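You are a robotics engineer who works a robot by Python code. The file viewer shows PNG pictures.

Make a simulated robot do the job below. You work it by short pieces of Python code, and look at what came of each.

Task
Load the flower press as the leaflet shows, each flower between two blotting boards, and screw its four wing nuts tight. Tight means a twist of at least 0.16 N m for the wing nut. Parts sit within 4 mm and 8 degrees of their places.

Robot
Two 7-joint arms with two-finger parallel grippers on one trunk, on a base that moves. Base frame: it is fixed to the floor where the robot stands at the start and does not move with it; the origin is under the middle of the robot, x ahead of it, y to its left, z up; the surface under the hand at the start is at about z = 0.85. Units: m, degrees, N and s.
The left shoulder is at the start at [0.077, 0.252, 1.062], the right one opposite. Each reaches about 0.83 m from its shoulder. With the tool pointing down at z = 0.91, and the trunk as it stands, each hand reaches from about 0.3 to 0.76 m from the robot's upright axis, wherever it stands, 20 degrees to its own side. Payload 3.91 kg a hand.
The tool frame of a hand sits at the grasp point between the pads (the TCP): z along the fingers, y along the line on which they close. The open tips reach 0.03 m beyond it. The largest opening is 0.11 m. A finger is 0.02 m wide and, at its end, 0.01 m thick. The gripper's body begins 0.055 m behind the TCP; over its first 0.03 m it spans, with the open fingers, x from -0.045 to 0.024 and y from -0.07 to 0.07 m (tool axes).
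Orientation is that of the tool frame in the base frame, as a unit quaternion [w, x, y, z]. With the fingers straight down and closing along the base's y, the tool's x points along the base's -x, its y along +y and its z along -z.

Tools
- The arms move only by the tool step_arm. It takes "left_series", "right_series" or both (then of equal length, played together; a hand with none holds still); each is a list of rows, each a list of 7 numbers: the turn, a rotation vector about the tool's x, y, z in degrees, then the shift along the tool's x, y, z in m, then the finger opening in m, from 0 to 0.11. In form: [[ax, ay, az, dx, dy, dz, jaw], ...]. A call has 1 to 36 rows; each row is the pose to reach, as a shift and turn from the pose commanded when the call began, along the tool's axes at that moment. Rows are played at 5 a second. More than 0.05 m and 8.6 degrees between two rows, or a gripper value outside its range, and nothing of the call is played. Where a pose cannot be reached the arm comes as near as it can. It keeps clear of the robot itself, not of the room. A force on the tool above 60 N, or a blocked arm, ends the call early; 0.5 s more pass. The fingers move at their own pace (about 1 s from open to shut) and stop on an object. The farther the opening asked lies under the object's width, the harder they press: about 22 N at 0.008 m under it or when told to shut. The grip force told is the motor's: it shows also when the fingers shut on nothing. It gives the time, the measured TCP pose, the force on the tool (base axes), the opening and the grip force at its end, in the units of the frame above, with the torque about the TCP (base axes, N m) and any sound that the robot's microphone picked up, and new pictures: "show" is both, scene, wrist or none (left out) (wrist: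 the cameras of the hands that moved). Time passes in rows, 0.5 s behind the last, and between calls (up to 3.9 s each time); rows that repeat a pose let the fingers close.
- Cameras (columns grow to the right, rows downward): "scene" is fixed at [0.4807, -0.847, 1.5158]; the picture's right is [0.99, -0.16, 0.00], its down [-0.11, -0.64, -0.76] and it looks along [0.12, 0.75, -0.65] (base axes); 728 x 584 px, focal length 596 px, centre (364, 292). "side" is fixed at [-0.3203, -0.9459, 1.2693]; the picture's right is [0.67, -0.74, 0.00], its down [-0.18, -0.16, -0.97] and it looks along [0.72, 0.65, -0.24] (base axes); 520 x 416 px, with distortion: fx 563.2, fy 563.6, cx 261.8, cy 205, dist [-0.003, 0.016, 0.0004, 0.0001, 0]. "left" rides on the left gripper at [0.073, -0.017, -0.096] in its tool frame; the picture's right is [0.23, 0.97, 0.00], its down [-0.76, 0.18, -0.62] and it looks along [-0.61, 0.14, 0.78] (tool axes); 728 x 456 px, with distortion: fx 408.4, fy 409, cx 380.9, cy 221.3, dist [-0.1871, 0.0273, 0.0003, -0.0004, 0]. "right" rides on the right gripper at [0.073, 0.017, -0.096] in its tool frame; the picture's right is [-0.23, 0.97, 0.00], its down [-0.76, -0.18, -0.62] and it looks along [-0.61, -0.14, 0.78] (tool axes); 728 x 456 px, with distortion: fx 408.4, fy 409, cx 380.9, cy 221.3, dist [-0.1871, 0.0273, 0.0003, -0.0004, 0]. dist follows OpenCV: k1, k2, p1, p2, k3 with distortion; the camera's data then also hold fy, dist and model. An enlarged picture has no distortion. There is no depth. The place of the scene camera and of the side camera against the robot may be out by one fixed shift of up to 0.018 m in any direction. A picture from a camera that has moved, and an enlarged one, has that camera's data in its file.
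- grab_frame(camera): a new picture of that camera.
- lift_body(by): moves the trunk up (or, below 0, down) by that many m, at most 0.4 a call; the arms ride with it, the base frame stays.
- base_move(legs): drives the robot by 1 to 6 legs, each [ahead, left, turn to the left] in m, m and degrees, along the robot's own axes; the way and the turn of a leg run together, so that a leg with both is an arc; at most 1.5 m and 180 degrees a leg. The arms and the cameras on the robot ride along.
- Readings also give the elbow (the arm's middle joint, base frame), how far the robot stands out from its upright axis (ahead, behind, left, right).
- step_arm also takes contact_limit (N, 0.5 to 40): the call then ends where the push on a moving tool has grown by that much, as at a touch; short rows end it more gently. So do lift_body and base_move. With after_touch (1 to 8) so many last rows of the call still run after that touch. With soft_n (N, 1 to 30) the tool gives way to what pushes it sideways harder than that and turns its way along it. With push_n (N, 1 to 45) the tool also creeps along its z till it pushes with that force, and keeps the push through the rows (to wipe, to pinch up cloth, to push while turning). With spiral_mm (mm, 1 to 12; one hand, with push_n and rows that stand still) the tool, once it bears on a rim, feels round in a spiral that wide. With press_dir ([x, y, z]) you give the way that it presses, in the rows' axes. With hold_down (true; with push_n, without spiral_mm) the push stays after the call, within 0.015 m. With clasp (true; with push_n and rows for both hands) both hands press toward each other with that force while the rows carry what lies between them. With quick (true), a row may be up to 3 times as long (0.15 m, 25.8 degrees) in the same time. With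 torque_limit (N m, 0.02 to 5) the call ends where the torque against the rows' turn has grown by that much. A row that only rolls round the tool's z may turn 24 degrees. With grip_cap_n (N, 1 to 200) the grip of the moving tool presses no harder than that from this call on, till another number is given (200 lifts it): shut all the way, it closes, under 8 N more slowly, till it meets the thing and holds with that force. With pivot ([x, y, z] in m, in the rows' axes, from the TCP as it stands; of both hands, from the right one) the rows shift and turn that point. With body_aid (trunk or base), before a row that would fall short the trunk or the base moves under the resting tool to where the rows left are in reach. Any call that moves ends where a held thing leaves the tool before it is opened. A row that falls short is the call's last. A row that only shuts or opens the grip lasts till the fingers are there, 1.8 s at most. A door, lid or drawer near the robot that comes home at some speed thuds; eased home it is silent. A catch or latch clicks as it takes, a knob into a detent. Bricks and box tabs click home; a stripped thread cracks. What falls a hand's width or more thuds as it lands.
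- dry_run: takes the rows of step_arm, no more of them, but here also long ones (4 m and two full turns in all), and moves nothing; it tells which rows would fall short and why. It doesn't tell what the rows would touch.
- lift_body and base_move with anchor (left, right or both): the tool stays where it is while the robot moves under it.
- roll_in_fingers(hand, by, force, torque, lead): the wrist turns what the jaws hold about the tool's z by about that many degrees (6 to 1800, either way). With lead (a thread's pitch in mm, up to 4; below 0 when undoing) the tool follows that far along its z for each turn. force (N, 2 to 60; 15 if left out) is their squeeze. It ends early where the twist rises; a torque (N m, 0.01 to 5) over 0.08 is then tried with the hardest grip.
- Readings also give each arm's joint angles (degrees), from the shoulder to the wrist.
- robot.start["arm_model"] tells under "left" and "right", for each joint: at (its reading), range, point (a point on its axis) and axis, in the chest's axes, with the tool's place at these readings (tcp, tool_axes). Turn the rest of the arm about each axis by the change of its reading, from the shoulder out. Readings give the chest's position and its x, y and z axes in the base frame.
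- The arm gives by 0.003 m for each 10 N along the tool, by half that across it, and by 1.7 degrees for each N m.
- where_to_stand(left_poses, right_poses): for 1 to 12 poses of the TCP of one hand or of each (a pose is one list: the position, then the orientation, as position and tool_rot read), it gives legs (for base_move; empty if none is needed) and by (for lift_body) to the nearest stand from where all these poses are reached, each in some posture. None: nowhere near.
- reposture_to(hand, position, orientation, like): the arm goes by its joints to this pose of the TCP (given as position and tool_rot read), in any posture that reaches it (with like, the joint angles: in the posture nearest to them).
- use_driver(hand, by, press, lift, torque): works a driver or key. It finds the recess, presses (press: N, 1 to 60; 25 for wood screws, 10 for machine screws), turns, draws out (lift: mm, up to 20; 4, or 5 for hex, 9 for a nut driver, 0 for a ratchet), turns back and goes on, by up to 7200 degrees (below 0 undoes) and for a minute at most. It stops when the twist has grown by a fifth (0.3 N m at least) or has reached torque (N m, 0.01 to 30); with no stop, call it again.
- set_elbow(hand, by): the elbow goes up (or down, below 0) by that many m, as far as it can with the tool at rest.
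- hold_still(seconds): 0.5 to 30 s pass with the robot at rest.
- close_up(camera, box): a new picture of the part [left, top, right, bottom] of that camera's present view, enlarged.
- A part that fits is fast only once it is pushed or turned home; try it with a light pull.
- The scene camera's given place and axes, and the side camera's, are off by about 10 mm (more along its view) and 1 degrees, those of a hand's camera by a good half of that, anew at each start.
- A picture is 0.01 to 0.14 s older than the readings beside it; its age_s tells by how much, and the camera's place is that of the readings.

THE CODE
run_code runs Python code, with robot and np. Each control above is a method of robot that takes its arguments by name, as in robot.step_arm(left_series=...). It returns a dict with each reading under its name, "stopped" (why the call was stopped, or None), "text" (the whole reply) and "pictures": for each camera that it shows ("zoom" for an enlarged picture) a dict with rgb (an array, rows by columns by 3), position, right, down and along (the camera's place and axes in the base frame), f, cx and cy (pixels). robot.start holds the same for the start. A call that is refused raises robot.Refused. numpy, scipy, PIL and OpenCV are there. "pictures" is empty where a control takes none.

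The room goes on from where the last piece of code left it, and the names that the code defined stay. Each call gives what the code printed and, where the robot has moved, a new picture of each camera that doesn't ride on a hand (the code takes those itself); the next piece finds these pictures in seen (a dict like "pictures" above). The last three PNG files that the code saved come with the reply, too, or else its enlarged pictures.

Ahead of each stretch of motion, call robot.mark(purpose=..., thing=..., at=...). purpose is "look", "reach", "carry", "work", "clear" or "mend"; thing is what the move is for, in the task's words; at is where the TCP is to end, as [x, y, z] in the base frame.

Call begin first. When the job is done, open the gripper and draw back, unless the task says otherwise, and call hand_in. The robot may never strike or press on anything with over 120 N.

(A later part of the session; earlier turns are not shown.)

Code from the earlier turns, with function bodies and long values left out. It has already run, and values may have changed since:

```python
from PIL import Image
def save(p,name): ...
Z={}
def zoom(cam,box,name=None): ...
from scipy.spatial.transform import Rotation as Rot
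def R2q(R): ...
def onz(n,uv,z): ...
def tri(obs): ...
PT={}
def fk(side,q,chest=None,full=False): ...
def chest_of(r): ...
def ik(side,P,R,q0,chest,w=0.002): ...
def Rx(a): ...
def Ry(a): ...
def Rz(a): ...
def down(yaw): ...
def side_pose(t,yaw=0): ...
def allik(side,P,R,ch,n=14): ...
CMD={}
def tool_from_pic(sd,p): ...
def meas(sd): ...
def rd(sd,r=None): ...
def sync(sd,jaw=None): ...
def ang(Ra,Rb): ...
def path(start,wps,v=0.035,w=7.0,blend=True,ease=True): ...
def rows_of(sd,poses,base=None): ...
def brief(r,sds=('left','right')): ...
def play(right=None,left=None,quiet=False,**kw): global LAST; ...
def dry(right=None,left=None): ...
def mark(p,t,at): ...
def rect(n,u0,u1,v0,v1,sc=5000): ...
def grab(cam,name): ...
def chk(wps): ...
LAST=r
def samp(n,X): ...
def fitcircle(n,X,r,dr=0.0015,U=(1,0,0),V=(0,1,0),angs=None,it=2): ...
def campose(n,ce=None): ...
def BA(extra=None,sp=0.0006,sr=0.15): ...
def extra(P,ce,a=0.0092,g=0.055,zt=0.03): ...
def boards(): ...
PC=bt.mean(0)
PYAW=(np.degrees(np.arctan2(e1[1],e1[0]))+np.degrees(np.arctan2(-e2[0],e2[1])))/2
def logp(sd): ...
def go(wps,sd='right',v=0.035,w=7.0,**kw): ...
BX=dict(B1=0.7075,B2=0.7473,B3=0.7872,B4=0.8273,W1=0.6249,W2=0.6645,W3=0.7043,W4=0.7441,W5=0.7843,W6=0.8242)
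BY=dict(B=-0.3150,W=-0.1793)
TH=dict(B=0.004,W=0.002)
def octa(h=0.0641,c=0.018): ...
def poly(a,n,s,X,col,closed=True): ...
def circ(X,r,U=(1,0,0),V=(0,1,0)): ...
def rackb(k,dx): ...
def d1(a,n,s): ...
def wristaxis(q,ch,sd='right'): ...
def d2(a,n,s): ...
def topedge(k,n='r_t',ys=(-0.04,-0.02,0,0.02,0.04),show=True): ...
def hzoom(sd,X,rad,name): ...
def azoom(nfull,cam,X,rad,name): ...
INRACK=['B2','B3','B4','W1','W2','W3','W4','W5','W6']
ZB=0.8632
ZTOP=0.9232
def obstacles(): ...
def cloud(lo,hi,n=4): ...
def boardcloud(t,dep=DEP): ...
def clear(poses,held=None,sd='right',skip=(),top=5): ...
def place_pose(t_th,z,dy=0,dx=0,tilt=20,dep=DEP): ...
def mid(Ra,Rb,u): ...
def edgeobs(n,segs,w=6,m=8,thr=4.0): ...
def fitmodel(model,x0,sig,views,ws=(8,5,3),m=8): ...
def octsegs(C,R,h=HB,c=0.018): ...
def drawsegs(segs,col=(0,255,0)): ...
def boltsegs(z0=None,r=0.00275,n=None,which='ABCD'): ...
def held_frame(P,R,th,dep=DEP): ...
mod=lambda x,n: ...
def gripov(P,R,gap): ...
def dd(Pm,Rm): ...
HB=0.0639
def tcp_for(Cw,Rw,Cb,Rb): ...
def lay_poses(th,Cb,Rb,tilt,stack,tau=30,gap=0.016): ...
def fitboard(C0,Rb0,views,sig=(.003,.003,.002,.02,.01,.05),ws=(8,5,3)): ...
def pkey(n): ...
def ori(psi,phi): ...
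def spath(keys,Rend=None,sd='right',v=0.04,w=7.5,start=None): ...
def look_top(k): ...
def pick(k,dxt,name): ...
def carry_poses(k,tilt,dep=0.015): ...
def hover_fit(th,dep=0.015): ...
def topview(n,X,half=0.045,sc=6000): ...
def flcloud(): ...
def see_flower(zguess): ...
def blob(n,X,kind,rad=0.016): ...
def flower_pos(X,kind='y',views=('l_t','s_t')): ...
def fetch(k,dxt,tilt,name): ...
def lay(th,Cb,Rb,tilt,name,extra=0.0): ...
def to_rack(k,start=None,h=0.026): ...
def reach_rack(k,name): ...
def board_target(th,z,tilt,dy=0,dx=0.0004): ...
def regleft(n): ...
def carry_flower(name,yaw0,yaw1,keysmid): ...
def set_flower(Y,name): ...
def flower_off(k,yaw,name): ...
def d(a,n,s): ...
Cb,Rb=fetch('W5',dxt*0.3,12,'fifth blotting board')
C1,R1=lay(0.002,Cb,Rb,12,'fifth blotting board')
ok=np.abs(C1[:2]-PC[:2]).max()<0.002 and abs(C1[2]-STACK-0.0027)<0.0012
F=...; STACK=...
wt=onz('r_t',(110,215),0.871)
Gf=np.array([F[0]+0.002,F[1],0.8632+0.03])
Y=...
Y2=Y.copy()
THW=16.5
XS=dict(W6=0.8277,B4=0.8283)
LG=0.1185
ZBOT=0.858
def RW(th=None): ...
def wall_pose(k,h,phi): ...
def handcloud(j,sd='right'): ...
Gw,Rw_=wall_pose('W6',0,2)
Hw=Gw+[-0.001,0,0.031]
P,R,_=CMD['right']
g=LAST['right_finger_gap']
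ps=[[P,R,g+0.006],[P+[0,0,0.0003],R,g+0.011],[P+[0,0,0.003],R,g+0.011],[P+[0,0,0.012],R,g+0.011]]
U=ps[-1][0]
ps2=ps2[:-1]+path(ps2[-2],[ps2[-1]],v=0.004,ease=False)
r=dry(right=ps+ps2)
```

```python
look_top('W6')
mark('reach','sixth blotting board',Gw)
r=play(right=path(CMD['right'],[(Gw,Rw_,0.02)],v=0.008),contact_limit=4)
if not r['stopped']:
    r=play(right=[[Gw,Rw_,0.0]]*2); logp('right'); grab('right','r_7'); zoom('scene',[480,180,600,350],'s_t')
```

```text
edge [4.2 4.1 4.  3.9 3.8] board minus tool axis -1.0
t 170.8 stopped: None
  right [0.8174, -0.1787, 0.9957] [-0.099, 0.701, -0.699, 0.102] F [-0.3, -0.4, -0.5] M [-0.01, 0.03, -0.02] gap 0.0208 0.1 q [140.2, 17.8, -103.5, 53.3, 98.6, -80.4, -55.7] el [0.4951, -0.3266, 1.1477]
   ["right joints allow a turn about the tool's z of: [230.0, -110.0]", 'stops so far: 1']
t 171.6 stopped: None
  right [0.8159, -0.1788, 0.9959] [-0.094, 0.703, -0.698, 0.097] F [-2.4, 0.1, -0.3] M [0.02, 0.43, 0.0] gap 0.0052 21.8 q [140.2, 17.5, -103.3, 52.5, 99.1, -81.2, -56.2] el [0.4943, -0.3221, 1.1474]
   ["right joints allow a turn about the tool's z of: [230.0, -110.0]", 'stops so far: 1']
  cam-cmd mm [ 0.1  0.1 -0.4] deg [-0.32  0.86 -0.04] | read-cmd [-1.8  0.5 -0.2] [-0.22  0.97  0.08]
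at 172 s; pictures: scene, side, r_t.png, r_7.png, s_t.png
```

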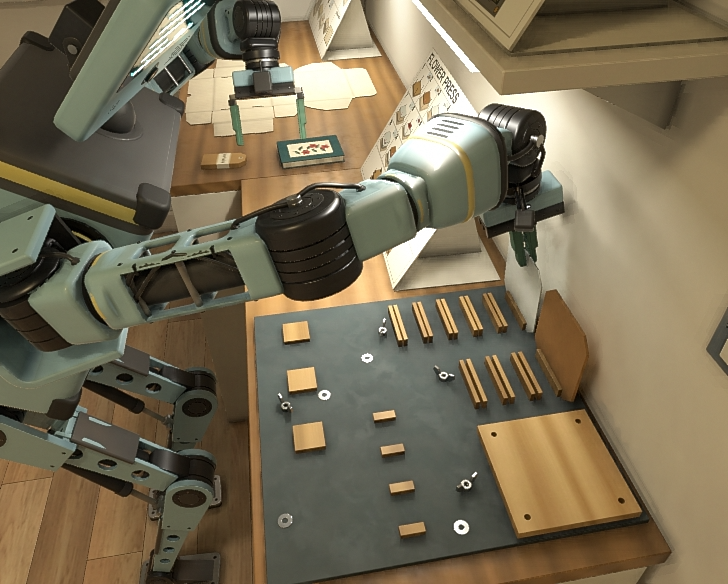

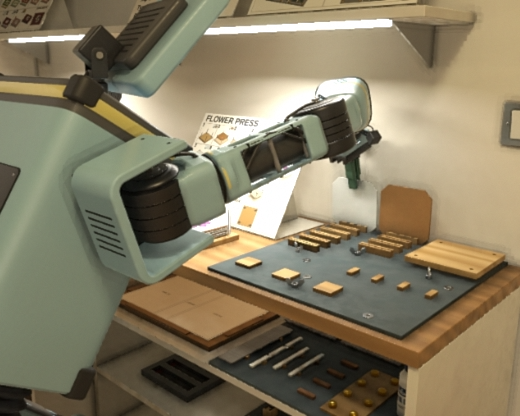

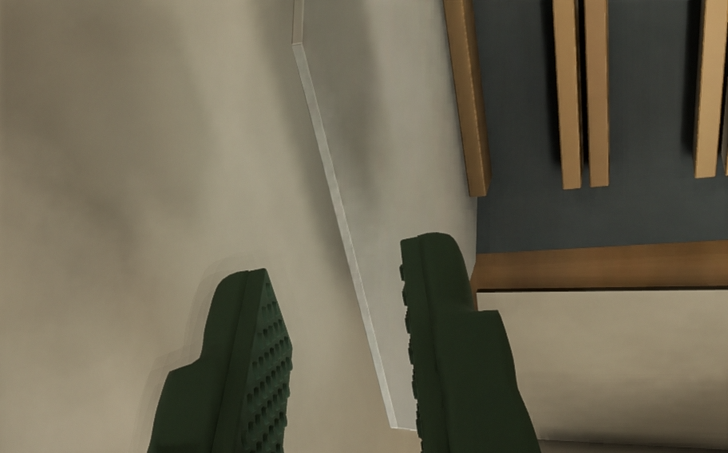

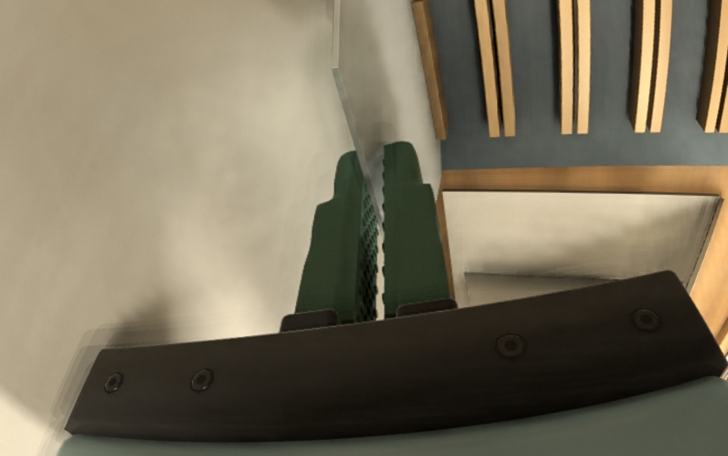

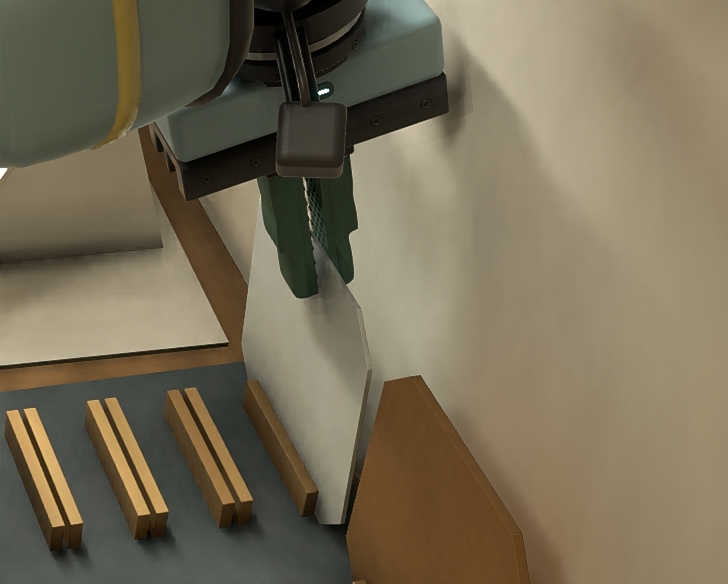

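```python
def extract(k,name,dh=0.0):
    sch=[(0.002,2.7),(0.005,4),(0.008,6),(0.0105,8.3),(0.0117,10.2),(0.0126,12.2),(0.0134,14.2),(0.0141,15.7),(0.015,16.5),(0.018,16.8),(0.022,17.5),(0.026,19)]
    ps=[[*wall_pose(k,h+(dh if h>0.005 else 0),p),0.0] for h,p in sch]
    mark('carry',name,ps[-1][0]); r=play(right=ps,contact_limit=12); logp('right'); return r
r=extract('W6','sixth blotting board')
grab('right','r_7'); zoom('scene',[460,160,600,350],'s_t')
```

```text
t 174.5 stopped: None
  right [0.783, -0.1791, 1.0149] [-0.099, 0.704, -0.697, 0.097] F [2.1, 1.0, -6.0] M [0.15, 0.38, 0.21] gap 0.0034 22.4 q [143.7, 23.2, -103.1, 65.1, 99.2, -82.2, -49.9] el [0.4815, -0.3537, 1.1683]
   ["right joints allow a turn about the tool's z of: [220.0, -120.0]", 'stops so far: 1']
  cam-cmd mm [ 1.1  0.  -0.8] deg [-0.08  0.77  0.35] | read-cmd [-0.3  0.2 -0.8] [0.16 0.57 0.3 ]
at 175 s; pictures: scene, side, r_7.png, s_t.png
```

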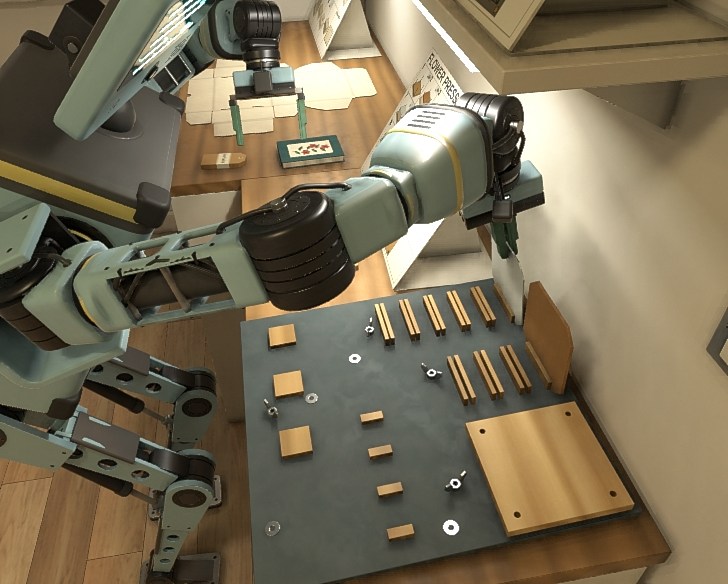

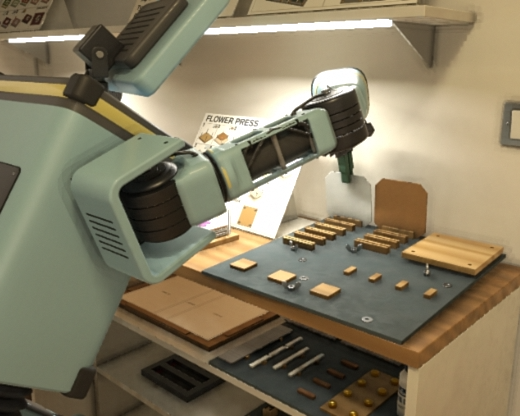

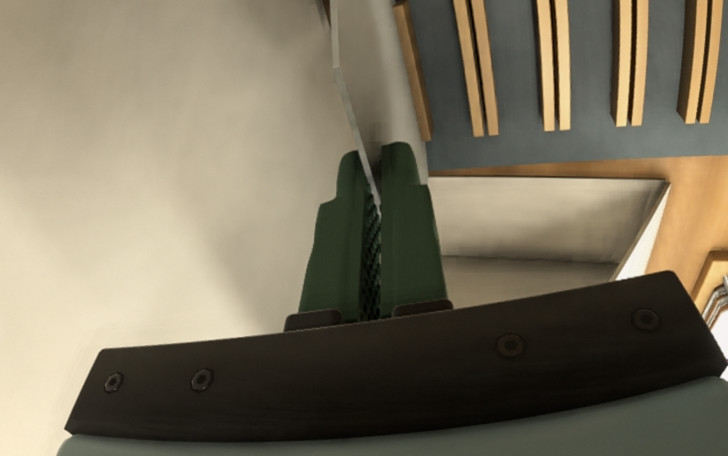

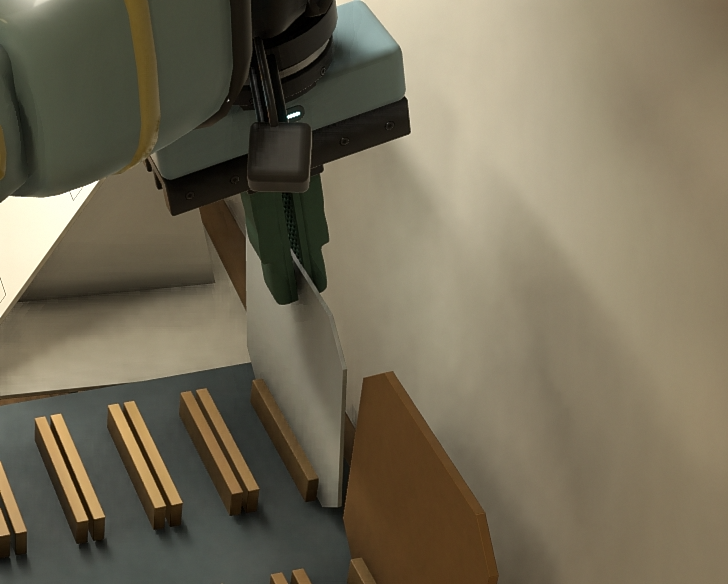

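```python
zoom('scene',[455,390,660,550],'s_lid2'); zoom('side',[395,225,520,300],'d_lid2'); zoom('side',[315,160,440,260],'d_rk2')
zoom('scene',[235,305,385,465],'s_red2'); zoom('side',[195,235,345,335],'d_red2')
Image.fromarray(np.hstack([Z['s_lid2']['rgb'],Z['s_red2']['rgb']])).save('o1.png')
Image.fromarray(np.hstack([Z['d_lid2']['rgb'],Z['d_rk2']['rgb'],Z['d_red2']['rgb']])).save('o2.png')
r=robot.hold_still(seconds=0.5); brief(r,('right',))
```

```text
t 175.2 stopped: None
  right [0.783, -0.1791, 1.0147] [-0.097, 0.704, -0.697, 0.096] F [1.5, 0.6, -5.7] M [0.09, 0.45, 0.25] gap 0.0033 22.2 q [143.7, 23.2, -103.1, 65.0, 99.2, -82.2, -49.9] el [0.4828, -0.3565, 1.1666]
   ['stops so far: 1']
at 175 s; pictures: scene, side, d_red2.png, o1.png, o2.png
```

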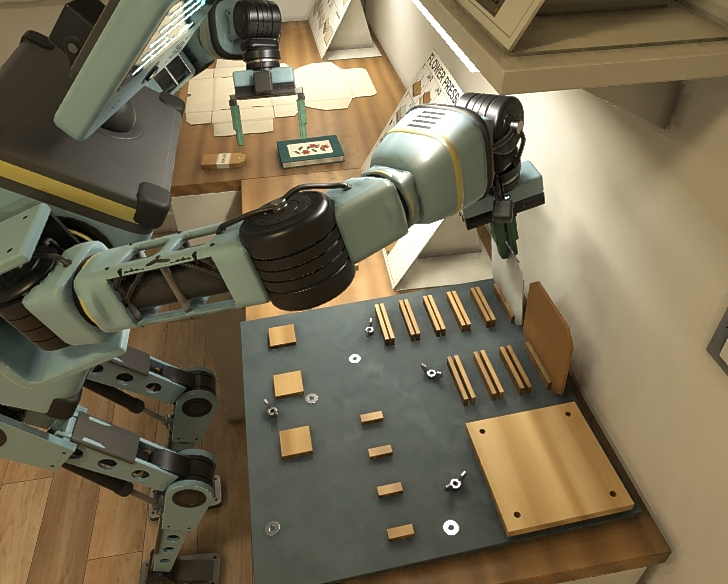

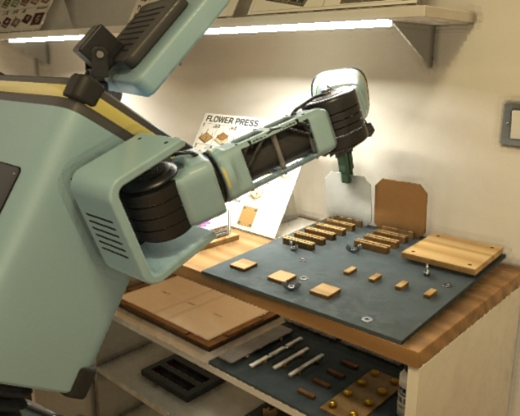

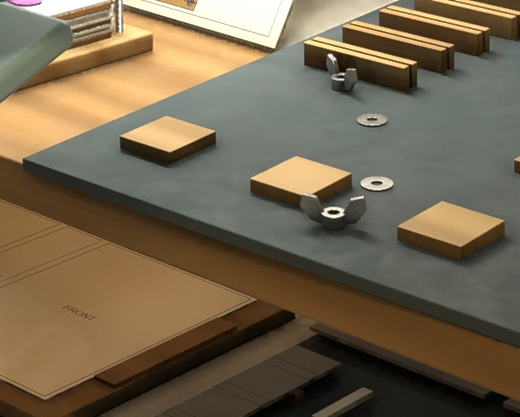

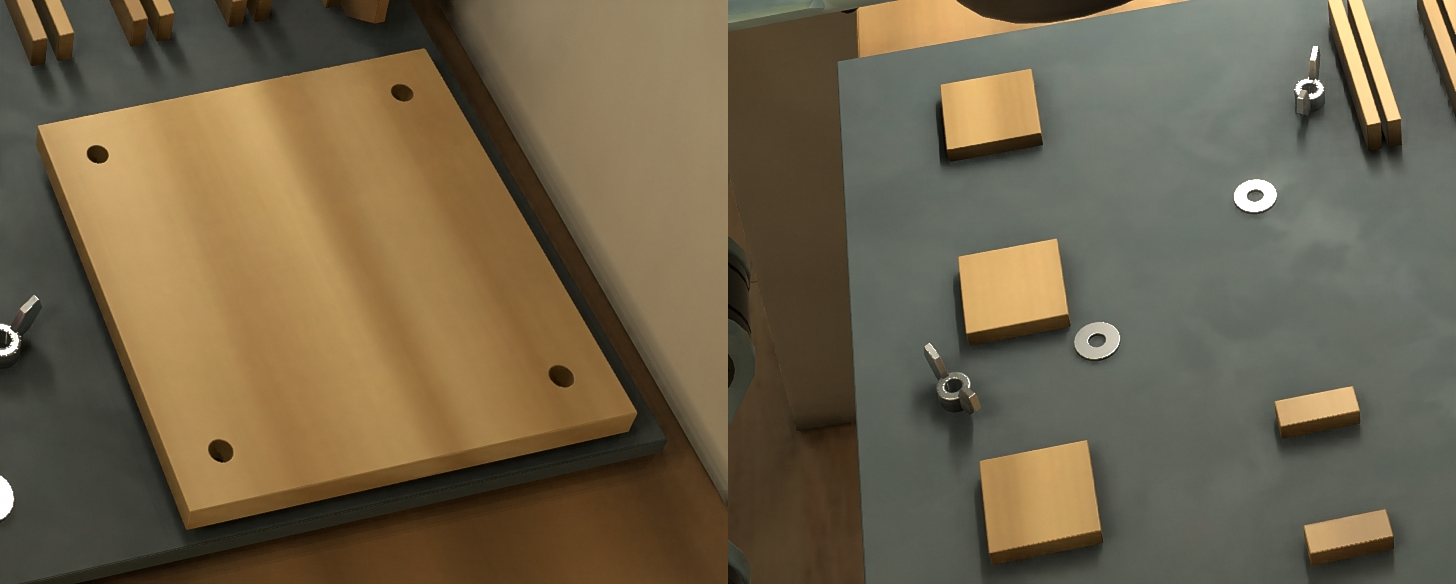

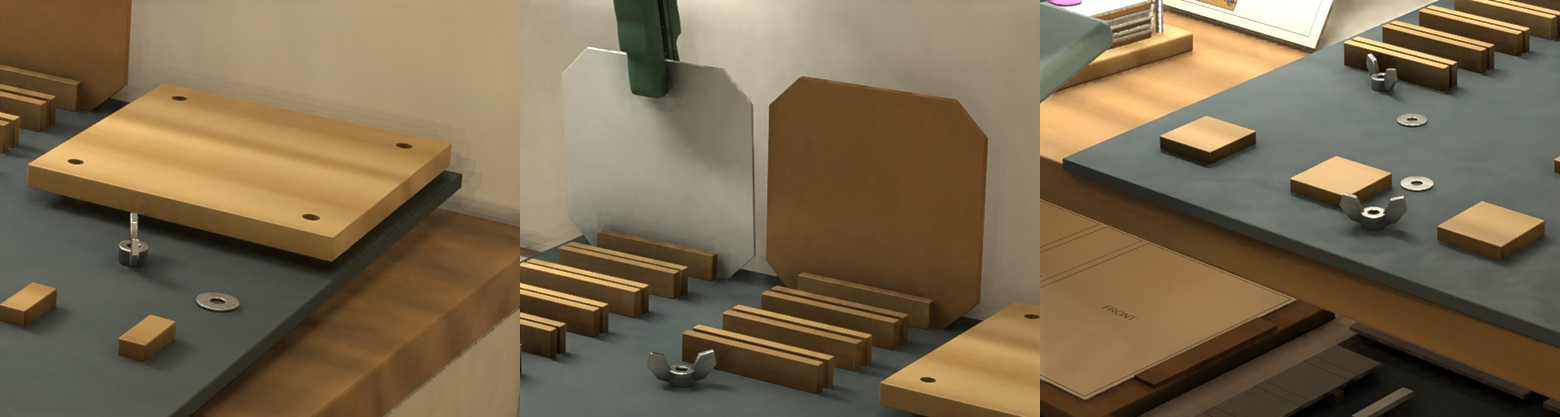

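```python
cur=dict(hD=tri({'s_lid2':(97,153),'d_lid2':(75,161)}),hC=tri({'s_lid2':(402,92),'d_lid2':(179,98)}),hB=tri({'s_lid2':(561,376),'d_lid2':(404,145)}),hA=tri({'s_lid2':(221,450),'d_lid2':(311,217)}),
 w1=tri({'s_red2':(527,196),'d_red2':(371,120)}),w2=tri({'s_red2':(369,341),'d_red2':(377,183)}),m1=tri({'s_red2':(111,62),'d_red2':(23,159)}))
for k,v in cur.items(): print(k,v,(v-PT[k])*1e3)
A=np.array([PT[k] for k in cur]);Bm=np.array(list(cur.values())); Rt,rms=Rot.align_vectors(Bm-Bm.mean(0),A-A.mean(0)); print(np.degrees(Rt.as_rotvec()),rms)
Tt=lambda X: Bm.mean(0)+Rt.apply(np.array(X)-A.mean(0))
slot=Tt([0.8242,-0.1793,0.857]); print('slot floor now',slot,'corners',[Tt([x,y,0.851]) for x in(0.402,0.853) for y in(-0.11,-0.545)])
# the held blotter
Cg=np.array([0.8,-0.179,0.945]); 
def bframe(lean): return Ry(-lean)@np.array([[0,0,-1],[1,0,0],[0,-1,0.]])
v=[tri({'s_t':a,'d_rk2':b}) for a,b in [((327,311),(206,69)),((343,371),(232,105))]]; print(v)
C0=np.mean(v,0)*0+np.array([v[0][0]+0.064*np.sin(np.radians(7)),v[0][1]+0.046,v[0][2]-0.064])
C1,R1=fitboard(C0,bframe(7),['s_t','d_rk2'],sig=(.004,.004,.004,.05,.05,.05),ws=(10,6,3))
up=-R1[:,1]; print('centre',C1,'lean',np.degrees(np.arcsin(-up[0])),'roll',np.degrees(np.arcsin(up[1])),'bottom',C1-up*HB,'top',C1+up*HB)
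print('bottom over slot floor',Rt.inv().apply(C1-up*HB-slot)*1e3); P,R=meas('right'); print('top in tool',R.T@(C1+up*HB-P))
```

```text
hD [ 0.6873 -0.4133  0.8911] [-17.8101  -1.7058  13.8693]
hC [ 0.8034 -0.4101  0.8959] [-17.5025   0.5517  18.7354]
hB [ 0.8063 -0.5262  0.8962] [-15.7504   0.1406  19.0371]
hA [ 0.6908 -0.5293  0.8909] [-15.1253  -1.853   13.5827]
w1 [ 0.5487 -0.2382  0.866 ] [-20.0878  -4.3992   7.2921]
w2 [ 0.4774 -0.2999  0.8634] [-19.0088  -6.841    4.6712]
m1 [ 0.3797 -0.1177  0.8568] [-22.398   -7.5379  -0.8549]
[-0.1206 -2.5236  1.1276] 0.001364985162890127
slot floor now [ 0.8028 -0.1789  0.8753] corners [array([ 0.38  , -0.118 ,  0.8506]), array([ 0.3885, -0.5529,  0.8517]), array([ 0.8304, -0.1091,  0.8704]), array([ 0.839 , -0.544 ,  0.8715])]
[array([ 0.7867, -0.2262,  1.0056]), array([ 0.7903, -0.2435,  0.9858])]
  board fit mm [ 0.4  1.7 -0.2] deg [ 0.87 -1.14  1.65] (108, 0.31, 0.83)
centre [ 0.7949 -0.1785  0.9414] lean 8.1265181390924 roll -1.0813177011380706 bottom [ 0.804  -0.1773  0.8782] top [ 0.7859 -0.1797  1.0047]
bottom over slot floor [1.355  1.5726 2.8171]
top in tool [0.0006 0.0012 0.0103]
at 175 s; pictures: fit.png
```

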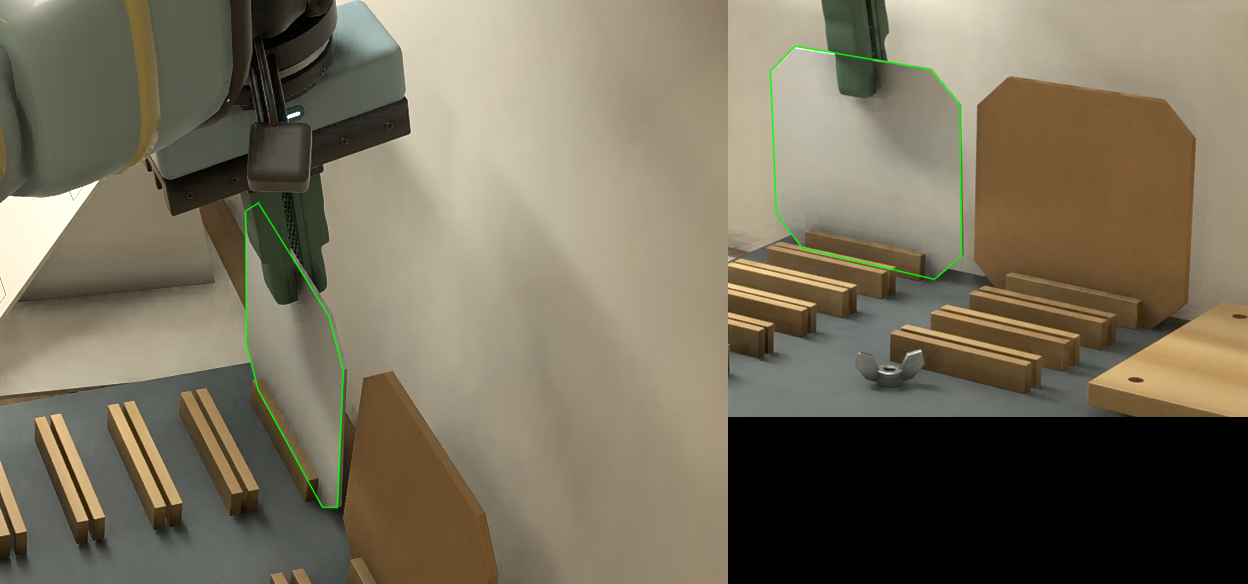

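```python
P,R,_=CMD['right']; T=P+[0.002,0,-0.0195]
mark('mend','tray with the sixth blotting board',T)
ps=[[P+(T-P)*u,R,0.0] for u in [0.06,0.16,0.28,0.4,0.52,0.63,0.73,0.81,0.88,0.93,0.97,1.0,1.0]]
r=play(right=ps); logp('right')
zoom('scene',[455,390,660,550],'s_lid2'); zoom('side',[395,225,520,300],'d_lid2'); zoom('side',[315,160,440,260],'d_rk2'); zoom('scene',[460,170,600,360],'s_t')
zoom('scene',[235,305,385,465],'s_red2'); zoom('side',[195,235,345,335],'d_red2')
Image.fromarray(np.hstack([Z['s_lid2']['rgb'],Z['s_red2']['rgb']])).save('o1.png')
Image.fromarray(np.hstack([Z['d_lid2']['rgb'],Z['d_rk2']['rgb'],Z['d_red2']['rgb']])).save('o2.png'); save(Z['s_t'],'o3.png')
```

```text
t 177.8 stopped: None
  right [0.7827, -0.1787, 1.0022] [-0.097, 0.703, -0.698, 0.099] F [-4.0, -1.1, 7.0] M [-0.23, 0.43, -0.02] gap 0.0032 22.3 q [142.4, 23.6, -103.1, 66.2, 97.9, -81.0, -48.9] el [0.481, -0.359, 1.1576]
   ["right joints allow a turn about the tool's z of: [220.0, -120.0]", 'stops so far: 1']
  cam-cmd mm [-1.6  0.4  6.6] deg [-0.21  0.46  0.18] | read-cmd [-2.6  0.6  6. ] [-0.13  0.57  0.09]
at 178 s; pictures: scene, side, o1.png, o2.png, o3.png
```

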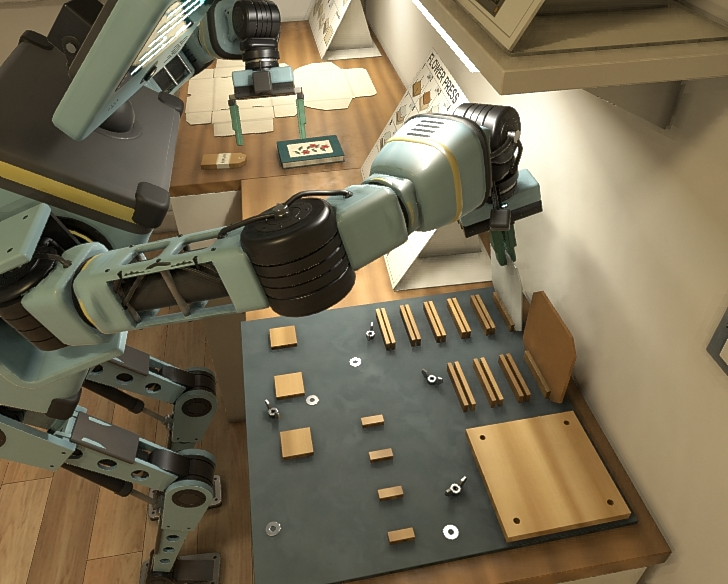

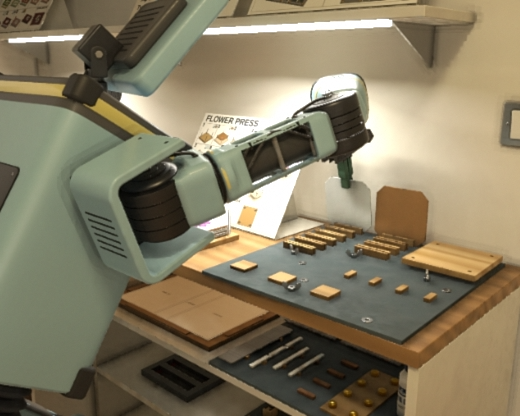

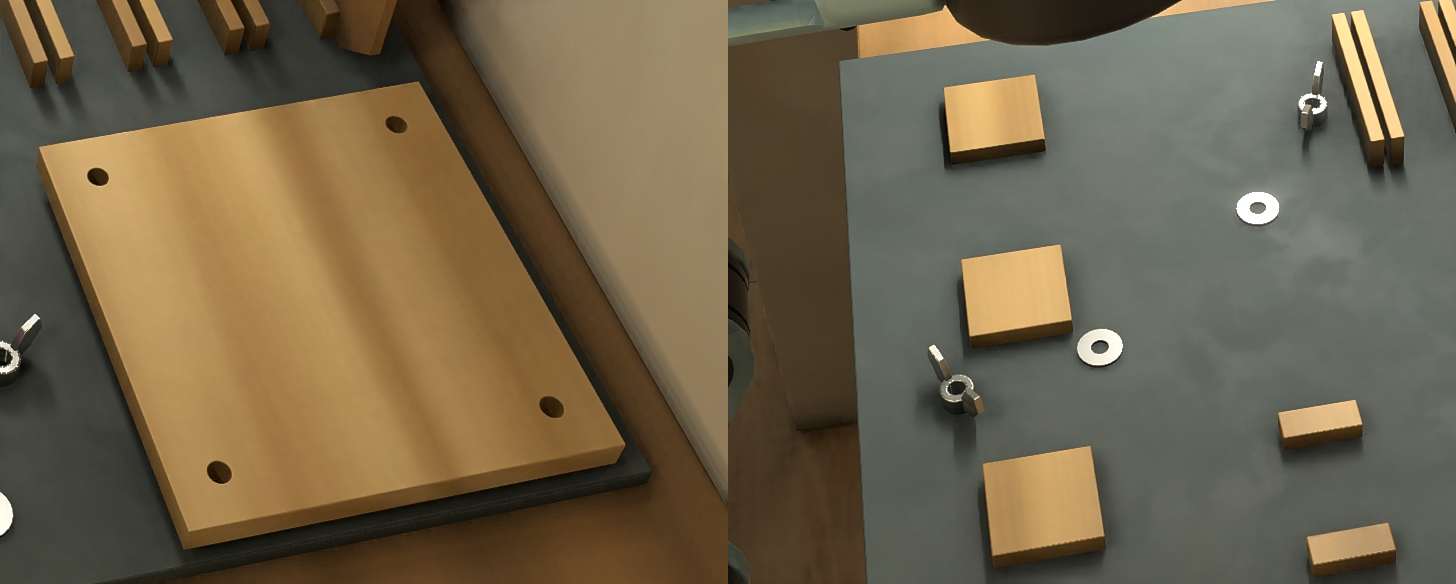

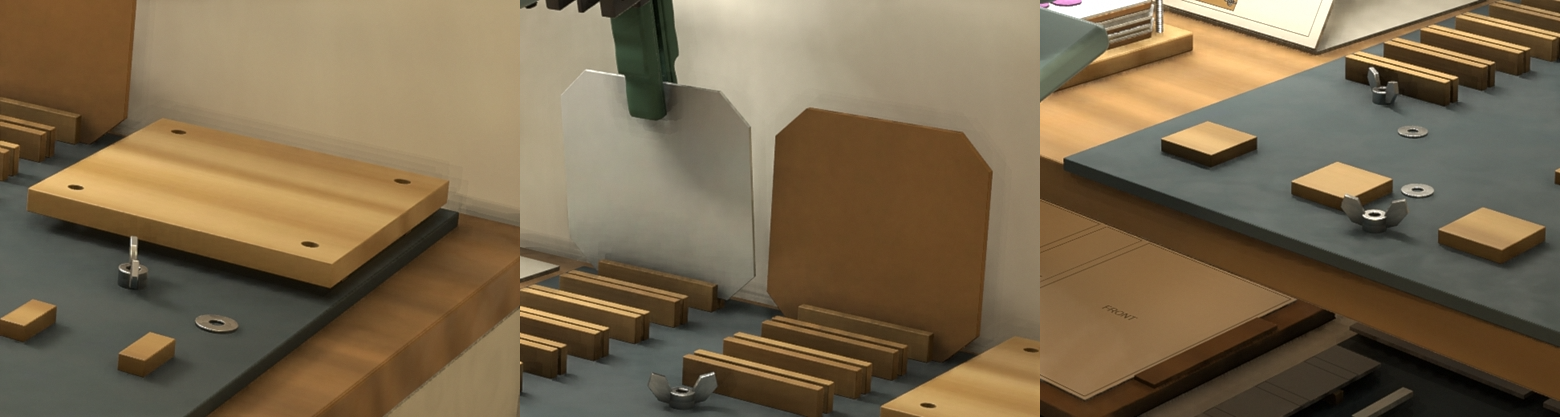

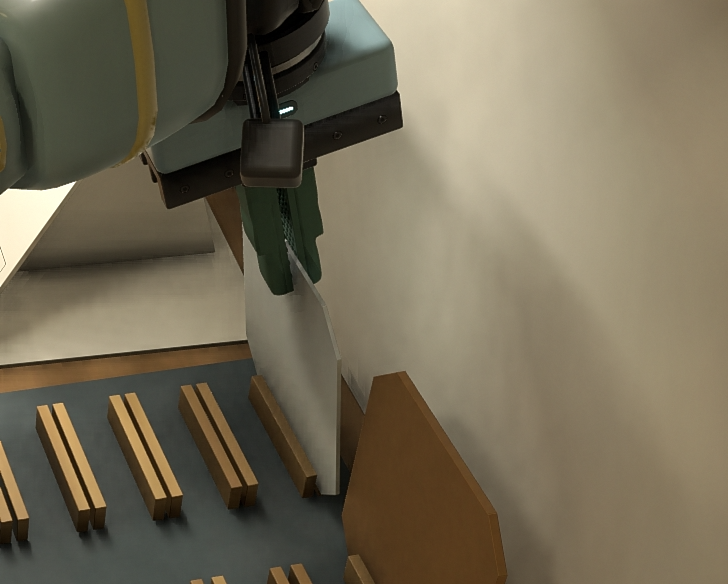

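```python
def tray_fit():
    global Tt,Rt,cur
    A=np.array([PT[k] for k in cur]);Bm=np.array(list(cur.values())); Rt,rms=Rot.align_vectors(Bm-Bm.mean(0),A-A.mean(0)); print('tray rot',np.degrees(Rt.as_rotvec()),rms)
    Tt=lambda X: Bm.mean(0)+Rt.apply(np.array(X)-A.mean(0))
cur=dict(hD=tri({'s_lid2':(98,176),'d_lid2':(75,187)}),hC=tri({'s_lid2':(396,124),'d_lid2':(177,131)}),hB=tri({'s_lid2':(551,407),'d_lid2':(402,181)}),hA=tri({'s_lid2':(219,471),'d_lid2':(310,244)}),
 w1=tri({'s_red2':(529,208),'d_red2':(372,131)}),w2=tri({'s_red2':(371,347),'d_red2':(377,190)}),m1=tri({'s_red2':(112,61),'d_red2':(24,159)}))
for k,v in cur.items(): print(k,v,(v-PT[k])*1e3)
tray_fit(); slot=Tt([0.8242,-0.1793,0.857]); print('slot floor now',slot)
v=[tri({'s_t':a,'d_rk2':b}) for a,b in [((323,303),(201,92)),((338,360),(229,128))]]; print(v)
C0=np.array([v[0][0]+0.064*np.sin(np.radians(9)),v[0][1]+0.046,v[0][2]-0.063])
C1,R1=fitboard(C0,bframe(9),['s_t','d_rk2'],sig=(.004,.004,.004,.05,.05,.05),ws=(10,6,3))
up=-R1[:,1]; print('centre',C1,'lean',np.degrees(np.arcsin(-up[0])),'roll',np.degrees(np.arcsin(up[1])),'bottom',C1-up*HB,'top',C1+up*HB)
print('bottom over slot floor',Rt.inv().apply(C1-up*HB-slot)*1e3); P,R=meas('right'); print('top in tool',R.T@(C1+up*HB-P))
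r=robot.hold_still(seconds=0.5); brief(r,('right',)); print(CMD['right'][0])
```

```text
hD [ 0.6893 -0.4134  0.8772] [-15.8493  -1.8494  -0.0665]
hC [ 0.805  -0.4102  0.8772] [-15.9406   0.4379   0.0388]
hB [ 0.8078 -0.5266  0.8773] [-14.2059  -0.2581   0.0818]
hA [ 0.6922 -0.5295  0.8775] [-13.6823  -2.0487   0.1692]
w1 [ 0.5493 -0.2386  0.859 ] [-19.4652  -4.8109   0.3109]
w2 [ 0.478  -0.2995  0.8591] [-18.4736  -6.4633   0.3524]
m1 [ 0.3802 -0.1176  0.8568] [-21.8225  -7.4517  -0.7975]
tray rot [-0.1067  0.0377  1.0828] 0.0012636436456239266
slot floor now [ 0.8037 -0.1792  0.8566]
[array([ 0.7876, -0.2239,  0.9914]), array([ 0.7908, -0.2419,  0.9724])]
  board fit mm [-2.6 -1.1  0.6] deg [0.59 0.09 1.55] (97, 0.32, 0.89)
centre [ 0.7949 -0.179   0.9289] lean 8.894695959335106 roll -0.8286487080242395 bottom [ 0.8048 -0.1781  0.8658] top [ 0.7851 -0.1799  0.9921]
bottom over slot floor [1.1311 1.0953 9.2668]
top in tool [0.001  0.0016 0.0107]
t 178.3 stopped: None
  right [0.7827, -0.1782, 1.0022] [-0.097, 0.702, -0.699, 0.1] F [-5.0, -2.2, 6.7] M [-0.03, 0.53, 0.47] gap 0.0032 22.3 q [142.4, 23.5, -103.1, 66.2, 97.9, -81.0, -48.7] el [0.481, -0.359, 1.1576]
   ['stops so far: 1']
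[ 0.7853 -0.1793  0.9962]
at 178 s; pictures: scene, side, fit.png
```

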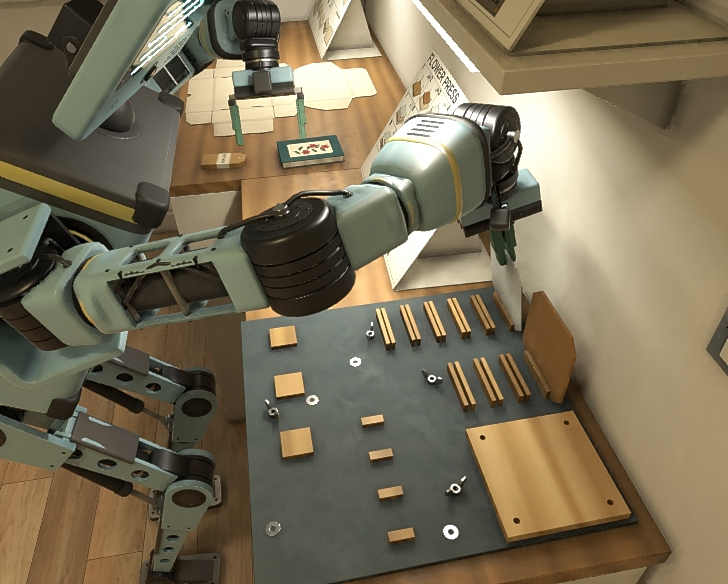

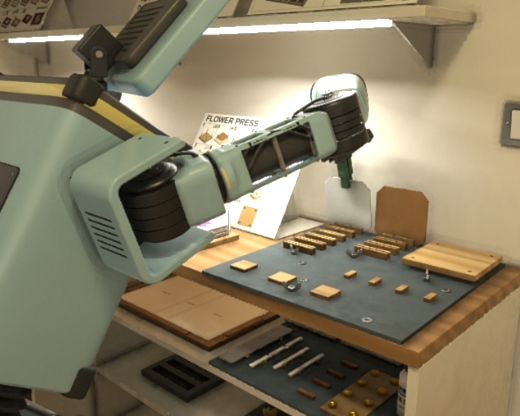

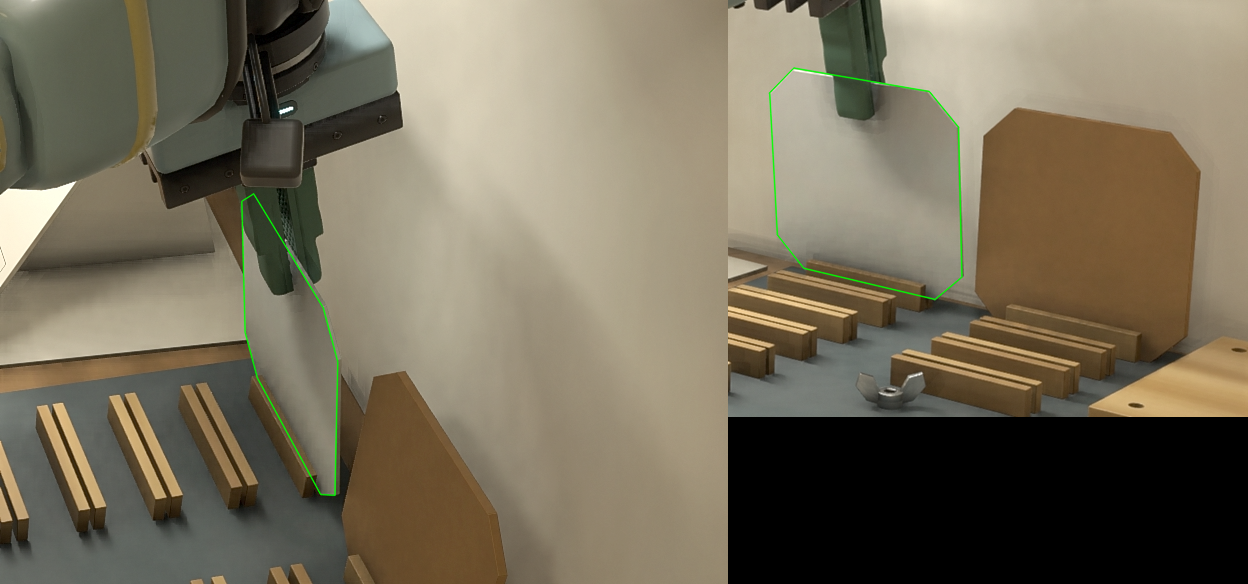

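```python
R5=Rz(1.0)@Ry(-5)@down(90.2)
Gp=np.array([0.8052-LG*np.sin(np.radians(5)),-0.1790,0.8660+LG*np.cos(np.radians(5))]); T=Gp-R5[:,2]*0.0205
P,R,_=CMD['right']; G0=P+R[:,2]*0.0205; print(G0,Gp)
ps=[]
for u,uz in [(0.1,0.5),(0.3,0.85),(0.5,1),(0.7,1),(0.88,1),(1,1),(1,1)]:
    Ru=mid(R,R5,u); g=G0+(Gp-G0)*np.array([u,u,uz]); g[0]-=0.002*(1-u)*uz; ps.append([g-Ru[:,2]*0.0205,Ru,0.0])
clear(ps,skip=('W6',),top=3)
mark('mend','sixth blotting board',T); r=play(right=ps); logp('right')
zoom('scene',[460,170,600,360],'s_t'); zoom('side',[315,160,440,260],'d_rk2');
```

```text
[ 0.7911 -0.1793  0.9765] [ 0.7949 -0.179   0.984 ]
  clear: [(('body', 'wall'), 17, 5), (('wrist', 'wall'), 33, 5), (('body', 'leaf'), 51, 5)]
t 179.8 stopped: None
  right [0.7932, -0.1771, 1.0061] [-0.032, 0.713, -0.7, 0.034] F [2.1, 0.8, 0.7] M [0.02, -0.29, 0.08] gap 0.0009 22.2 q [139.8, 14.6, -101.2, 45.5, 103.7, -92.3, -61.0] el [0.4974, -0.3062, 1.1504]
   ["right joints allow a turn about the tool's z of: [240.0, -110.0]", 'stops so far: 1']
  cam-cmd mm [ 0.5 -0.1  1.8] deg [-0.23 -0.51 -0.01] | read-cmd [0.1 1.9 1.6] [-0.19 -0.35 -0.15]
at 180 s; pictures: scene, side, s_t.png, d_rk2.png
```

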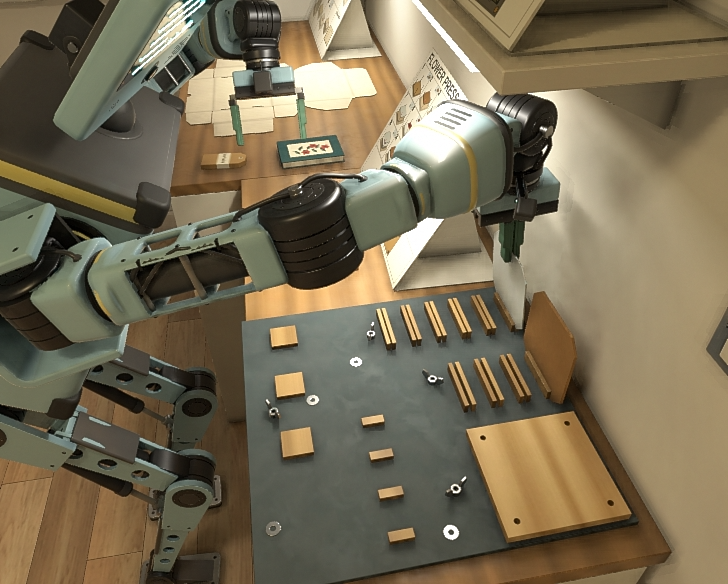

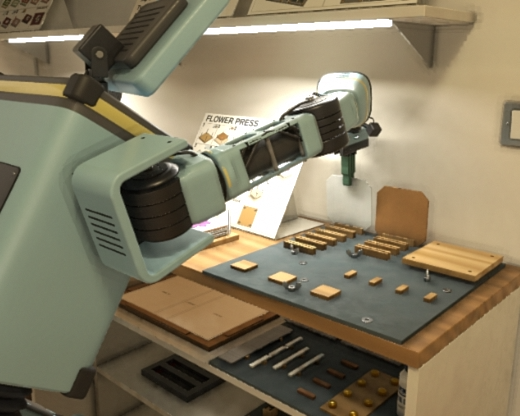

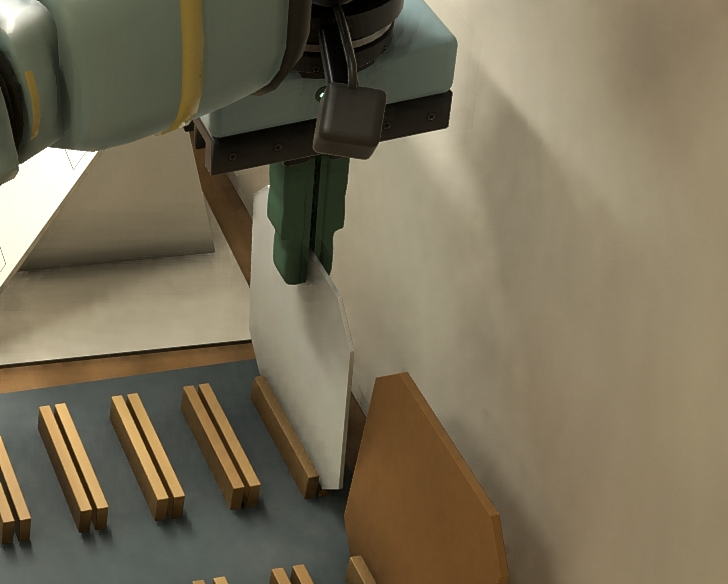

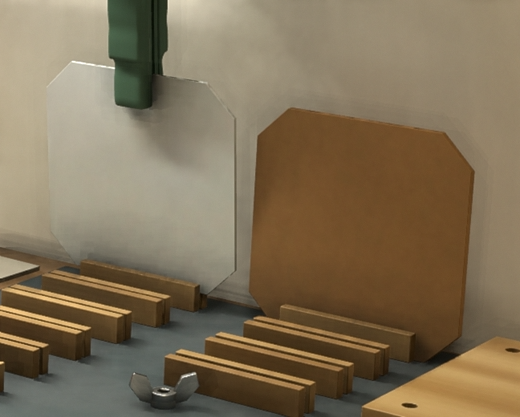

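```python
P,R,_=CMD['right']
ps=[[P+[0.0015,0,0],R,0.0],[P+[0.002,0,0.0015],R,0.0],[P+[0.002,0,0.004],R,0.0],[P+[0.002,0,0.008],R,0.0],[P+[0.002,0,0.0125],R,0.0],[P+[0.0015,0,0.017],R,0.0]]
mark('mend','sixth blotting board',ps[-1][0]); r=play(right=ps,contact_limit=3); logp('right')
zoom('scene',[460,170,600,360],'s_t'); zoom('side',[315,160,440,260],'d_rk2');
```

```text
t 181.3 stopped: None
  right [0.7939, -0.1789, 1.0212] [-0.032, 0.713, -0.7, 0.031] F [0.6, -1.3, 0.1] M [0.0, 0.03, -0.01] gap 0.0008 21.6 q [140.6, 12.9, -100.4, 41.6, 103.9, -94.5, -63.0] el [0.4991, -0.3005, 1.1556]
   ["right joints allow a turn about the tool's z of: [240.0, -110.0]", 'stops so far: 1']
  cam-cmd mm [-0.1  0.6  1.2] deg [-0.03 -0.18 -0.09] | read-cmd [-0.7  0.1 -0.3] [ 0.05 -0.11 -0.14]
at 181 s; pictures: scene, side, s_t.png, d_rk2.png
```

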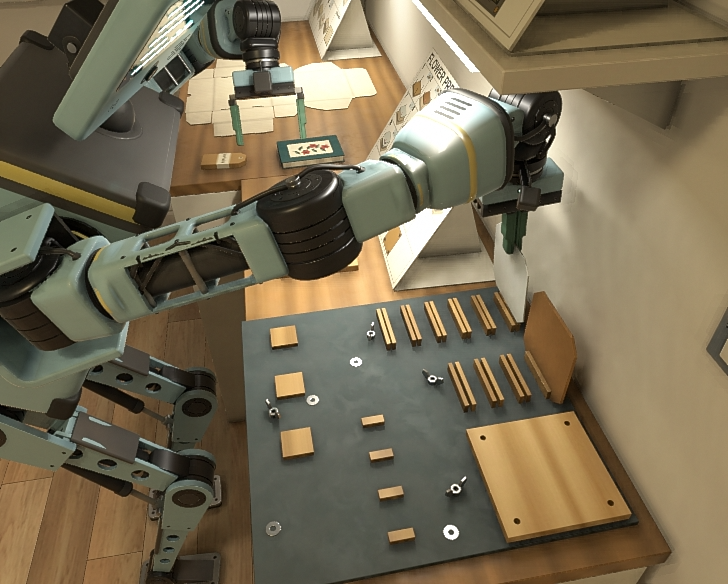

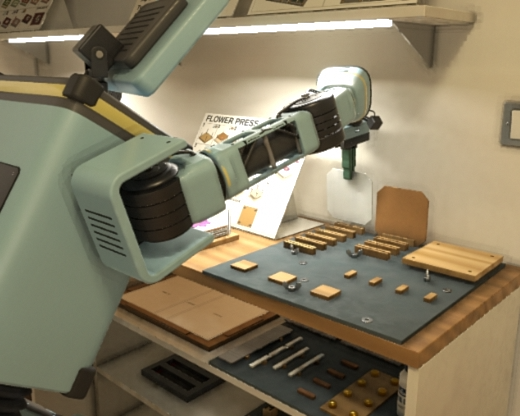

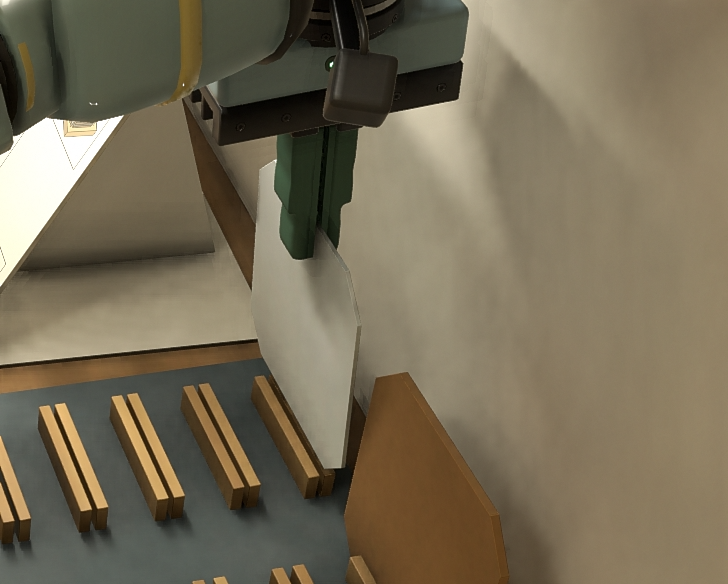

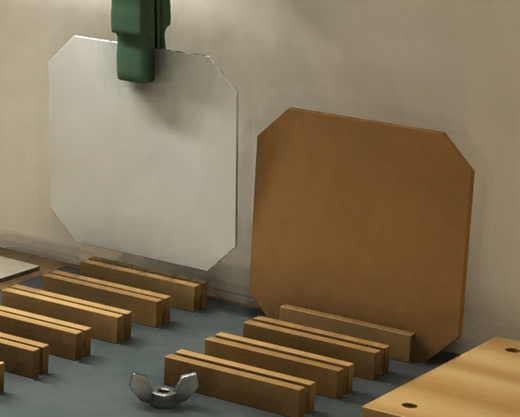

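```python
INRACK.remove('W6'); BX['B4']=0.812
_obs=obstacles
def obstacles():
    O=_obs()
    for k in('mat','stuff','railsW','railsB','lid'):
        lo,hi=O[k]; O[k]=((lo[0]-0.022,lo[1]-0.007,lo[2]),(hi[0]-0.014,hi[1]+0.001,hi[2]))
    return O
def carry_from(k,tilt,lean):
    th=TH[k[0]]; U=CMD['right'][0].copy(); Ph,Rh=place_pose(th,ZTOP+0.008,dy=-0.003,tilt=tilt,dep=0.019)
    if k[0]=='W': keys=[(U,91,0,0),((U[0]-0.05,U[1],U[2]+0.01),90,0,0),((0.59,-0.19,1.04),62,3,0),((0.53,-0.185,1.045),22,28,0),((0.516,-0.11,1.015),2,60,0),(Ph,PYAW,90-tilt,0)]
    else: keys=[(U,91,0,0),((U[0]-0.05,U[1],U[2]+0.01),90,0,0),((0.60,-0.30,1.04),68,2,0),((0.53,-0.235,1.045),25,30,0),((0.516,-0.125,1.02),2,62,0),(Ph,PYAW,90-tilt,0)]
    return spath(keys),Ph
ps,Ph=carry_from('W6',12,5); clear(ps,boardcloud(0.002,0.017),top=6); r=dry(right=ps)
if 'every row' in r['text']:
    mark('carry','sixth blotting board',Ph); play(right=ps); logp('right'); Cb,Rb=hover_fit(0.002,0.019); print(Cb)
```

```text
clear: [(('held', 'boltC'), 10, 21), (('held', 'boltD'), 10, 21), (('held', 'railsW'), 12, 0), (('held', 'boltA'), 19, 17), (('held', 'stuff'), 22, 3), (('held', 'boltB'), 23, 17)]
every row is in reach
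t 186.1 stopped: None
  right [0.5156, -0.0125, 0.9616] [0.005, 0.009, 0.778, 0.628] F [-0.3, -0.6, 1.1] M [0.01, -0.01, 0.0] gap 0.0008 21.6 q [115.0, 50.6, -92.2, 127.2, 133.8, -14.6, 35.9] el [0.4148, -0.4909, 1.0254]
   ["right joints allow a turn about the tool's z of: [160.0, -230.0]", 'stops so far: 1']
  cam-cmd mm [ 2.  -1.2 -0.7] deg [-0.21  0.08 -0.17] | read-cmd [-0.1 -0.7  0.6] [-0.18  0.21 -0.09]
  board fit mm [ 0.8 -1.3 -0.6] deg [ 0.25  0.11 -0.34] (122, 0.21, 0.98)
[-0.0009  0.0002  0.0738]
at 186 s; pictures: scene, side, s_h1.png, l_h1.png, fit.png
```

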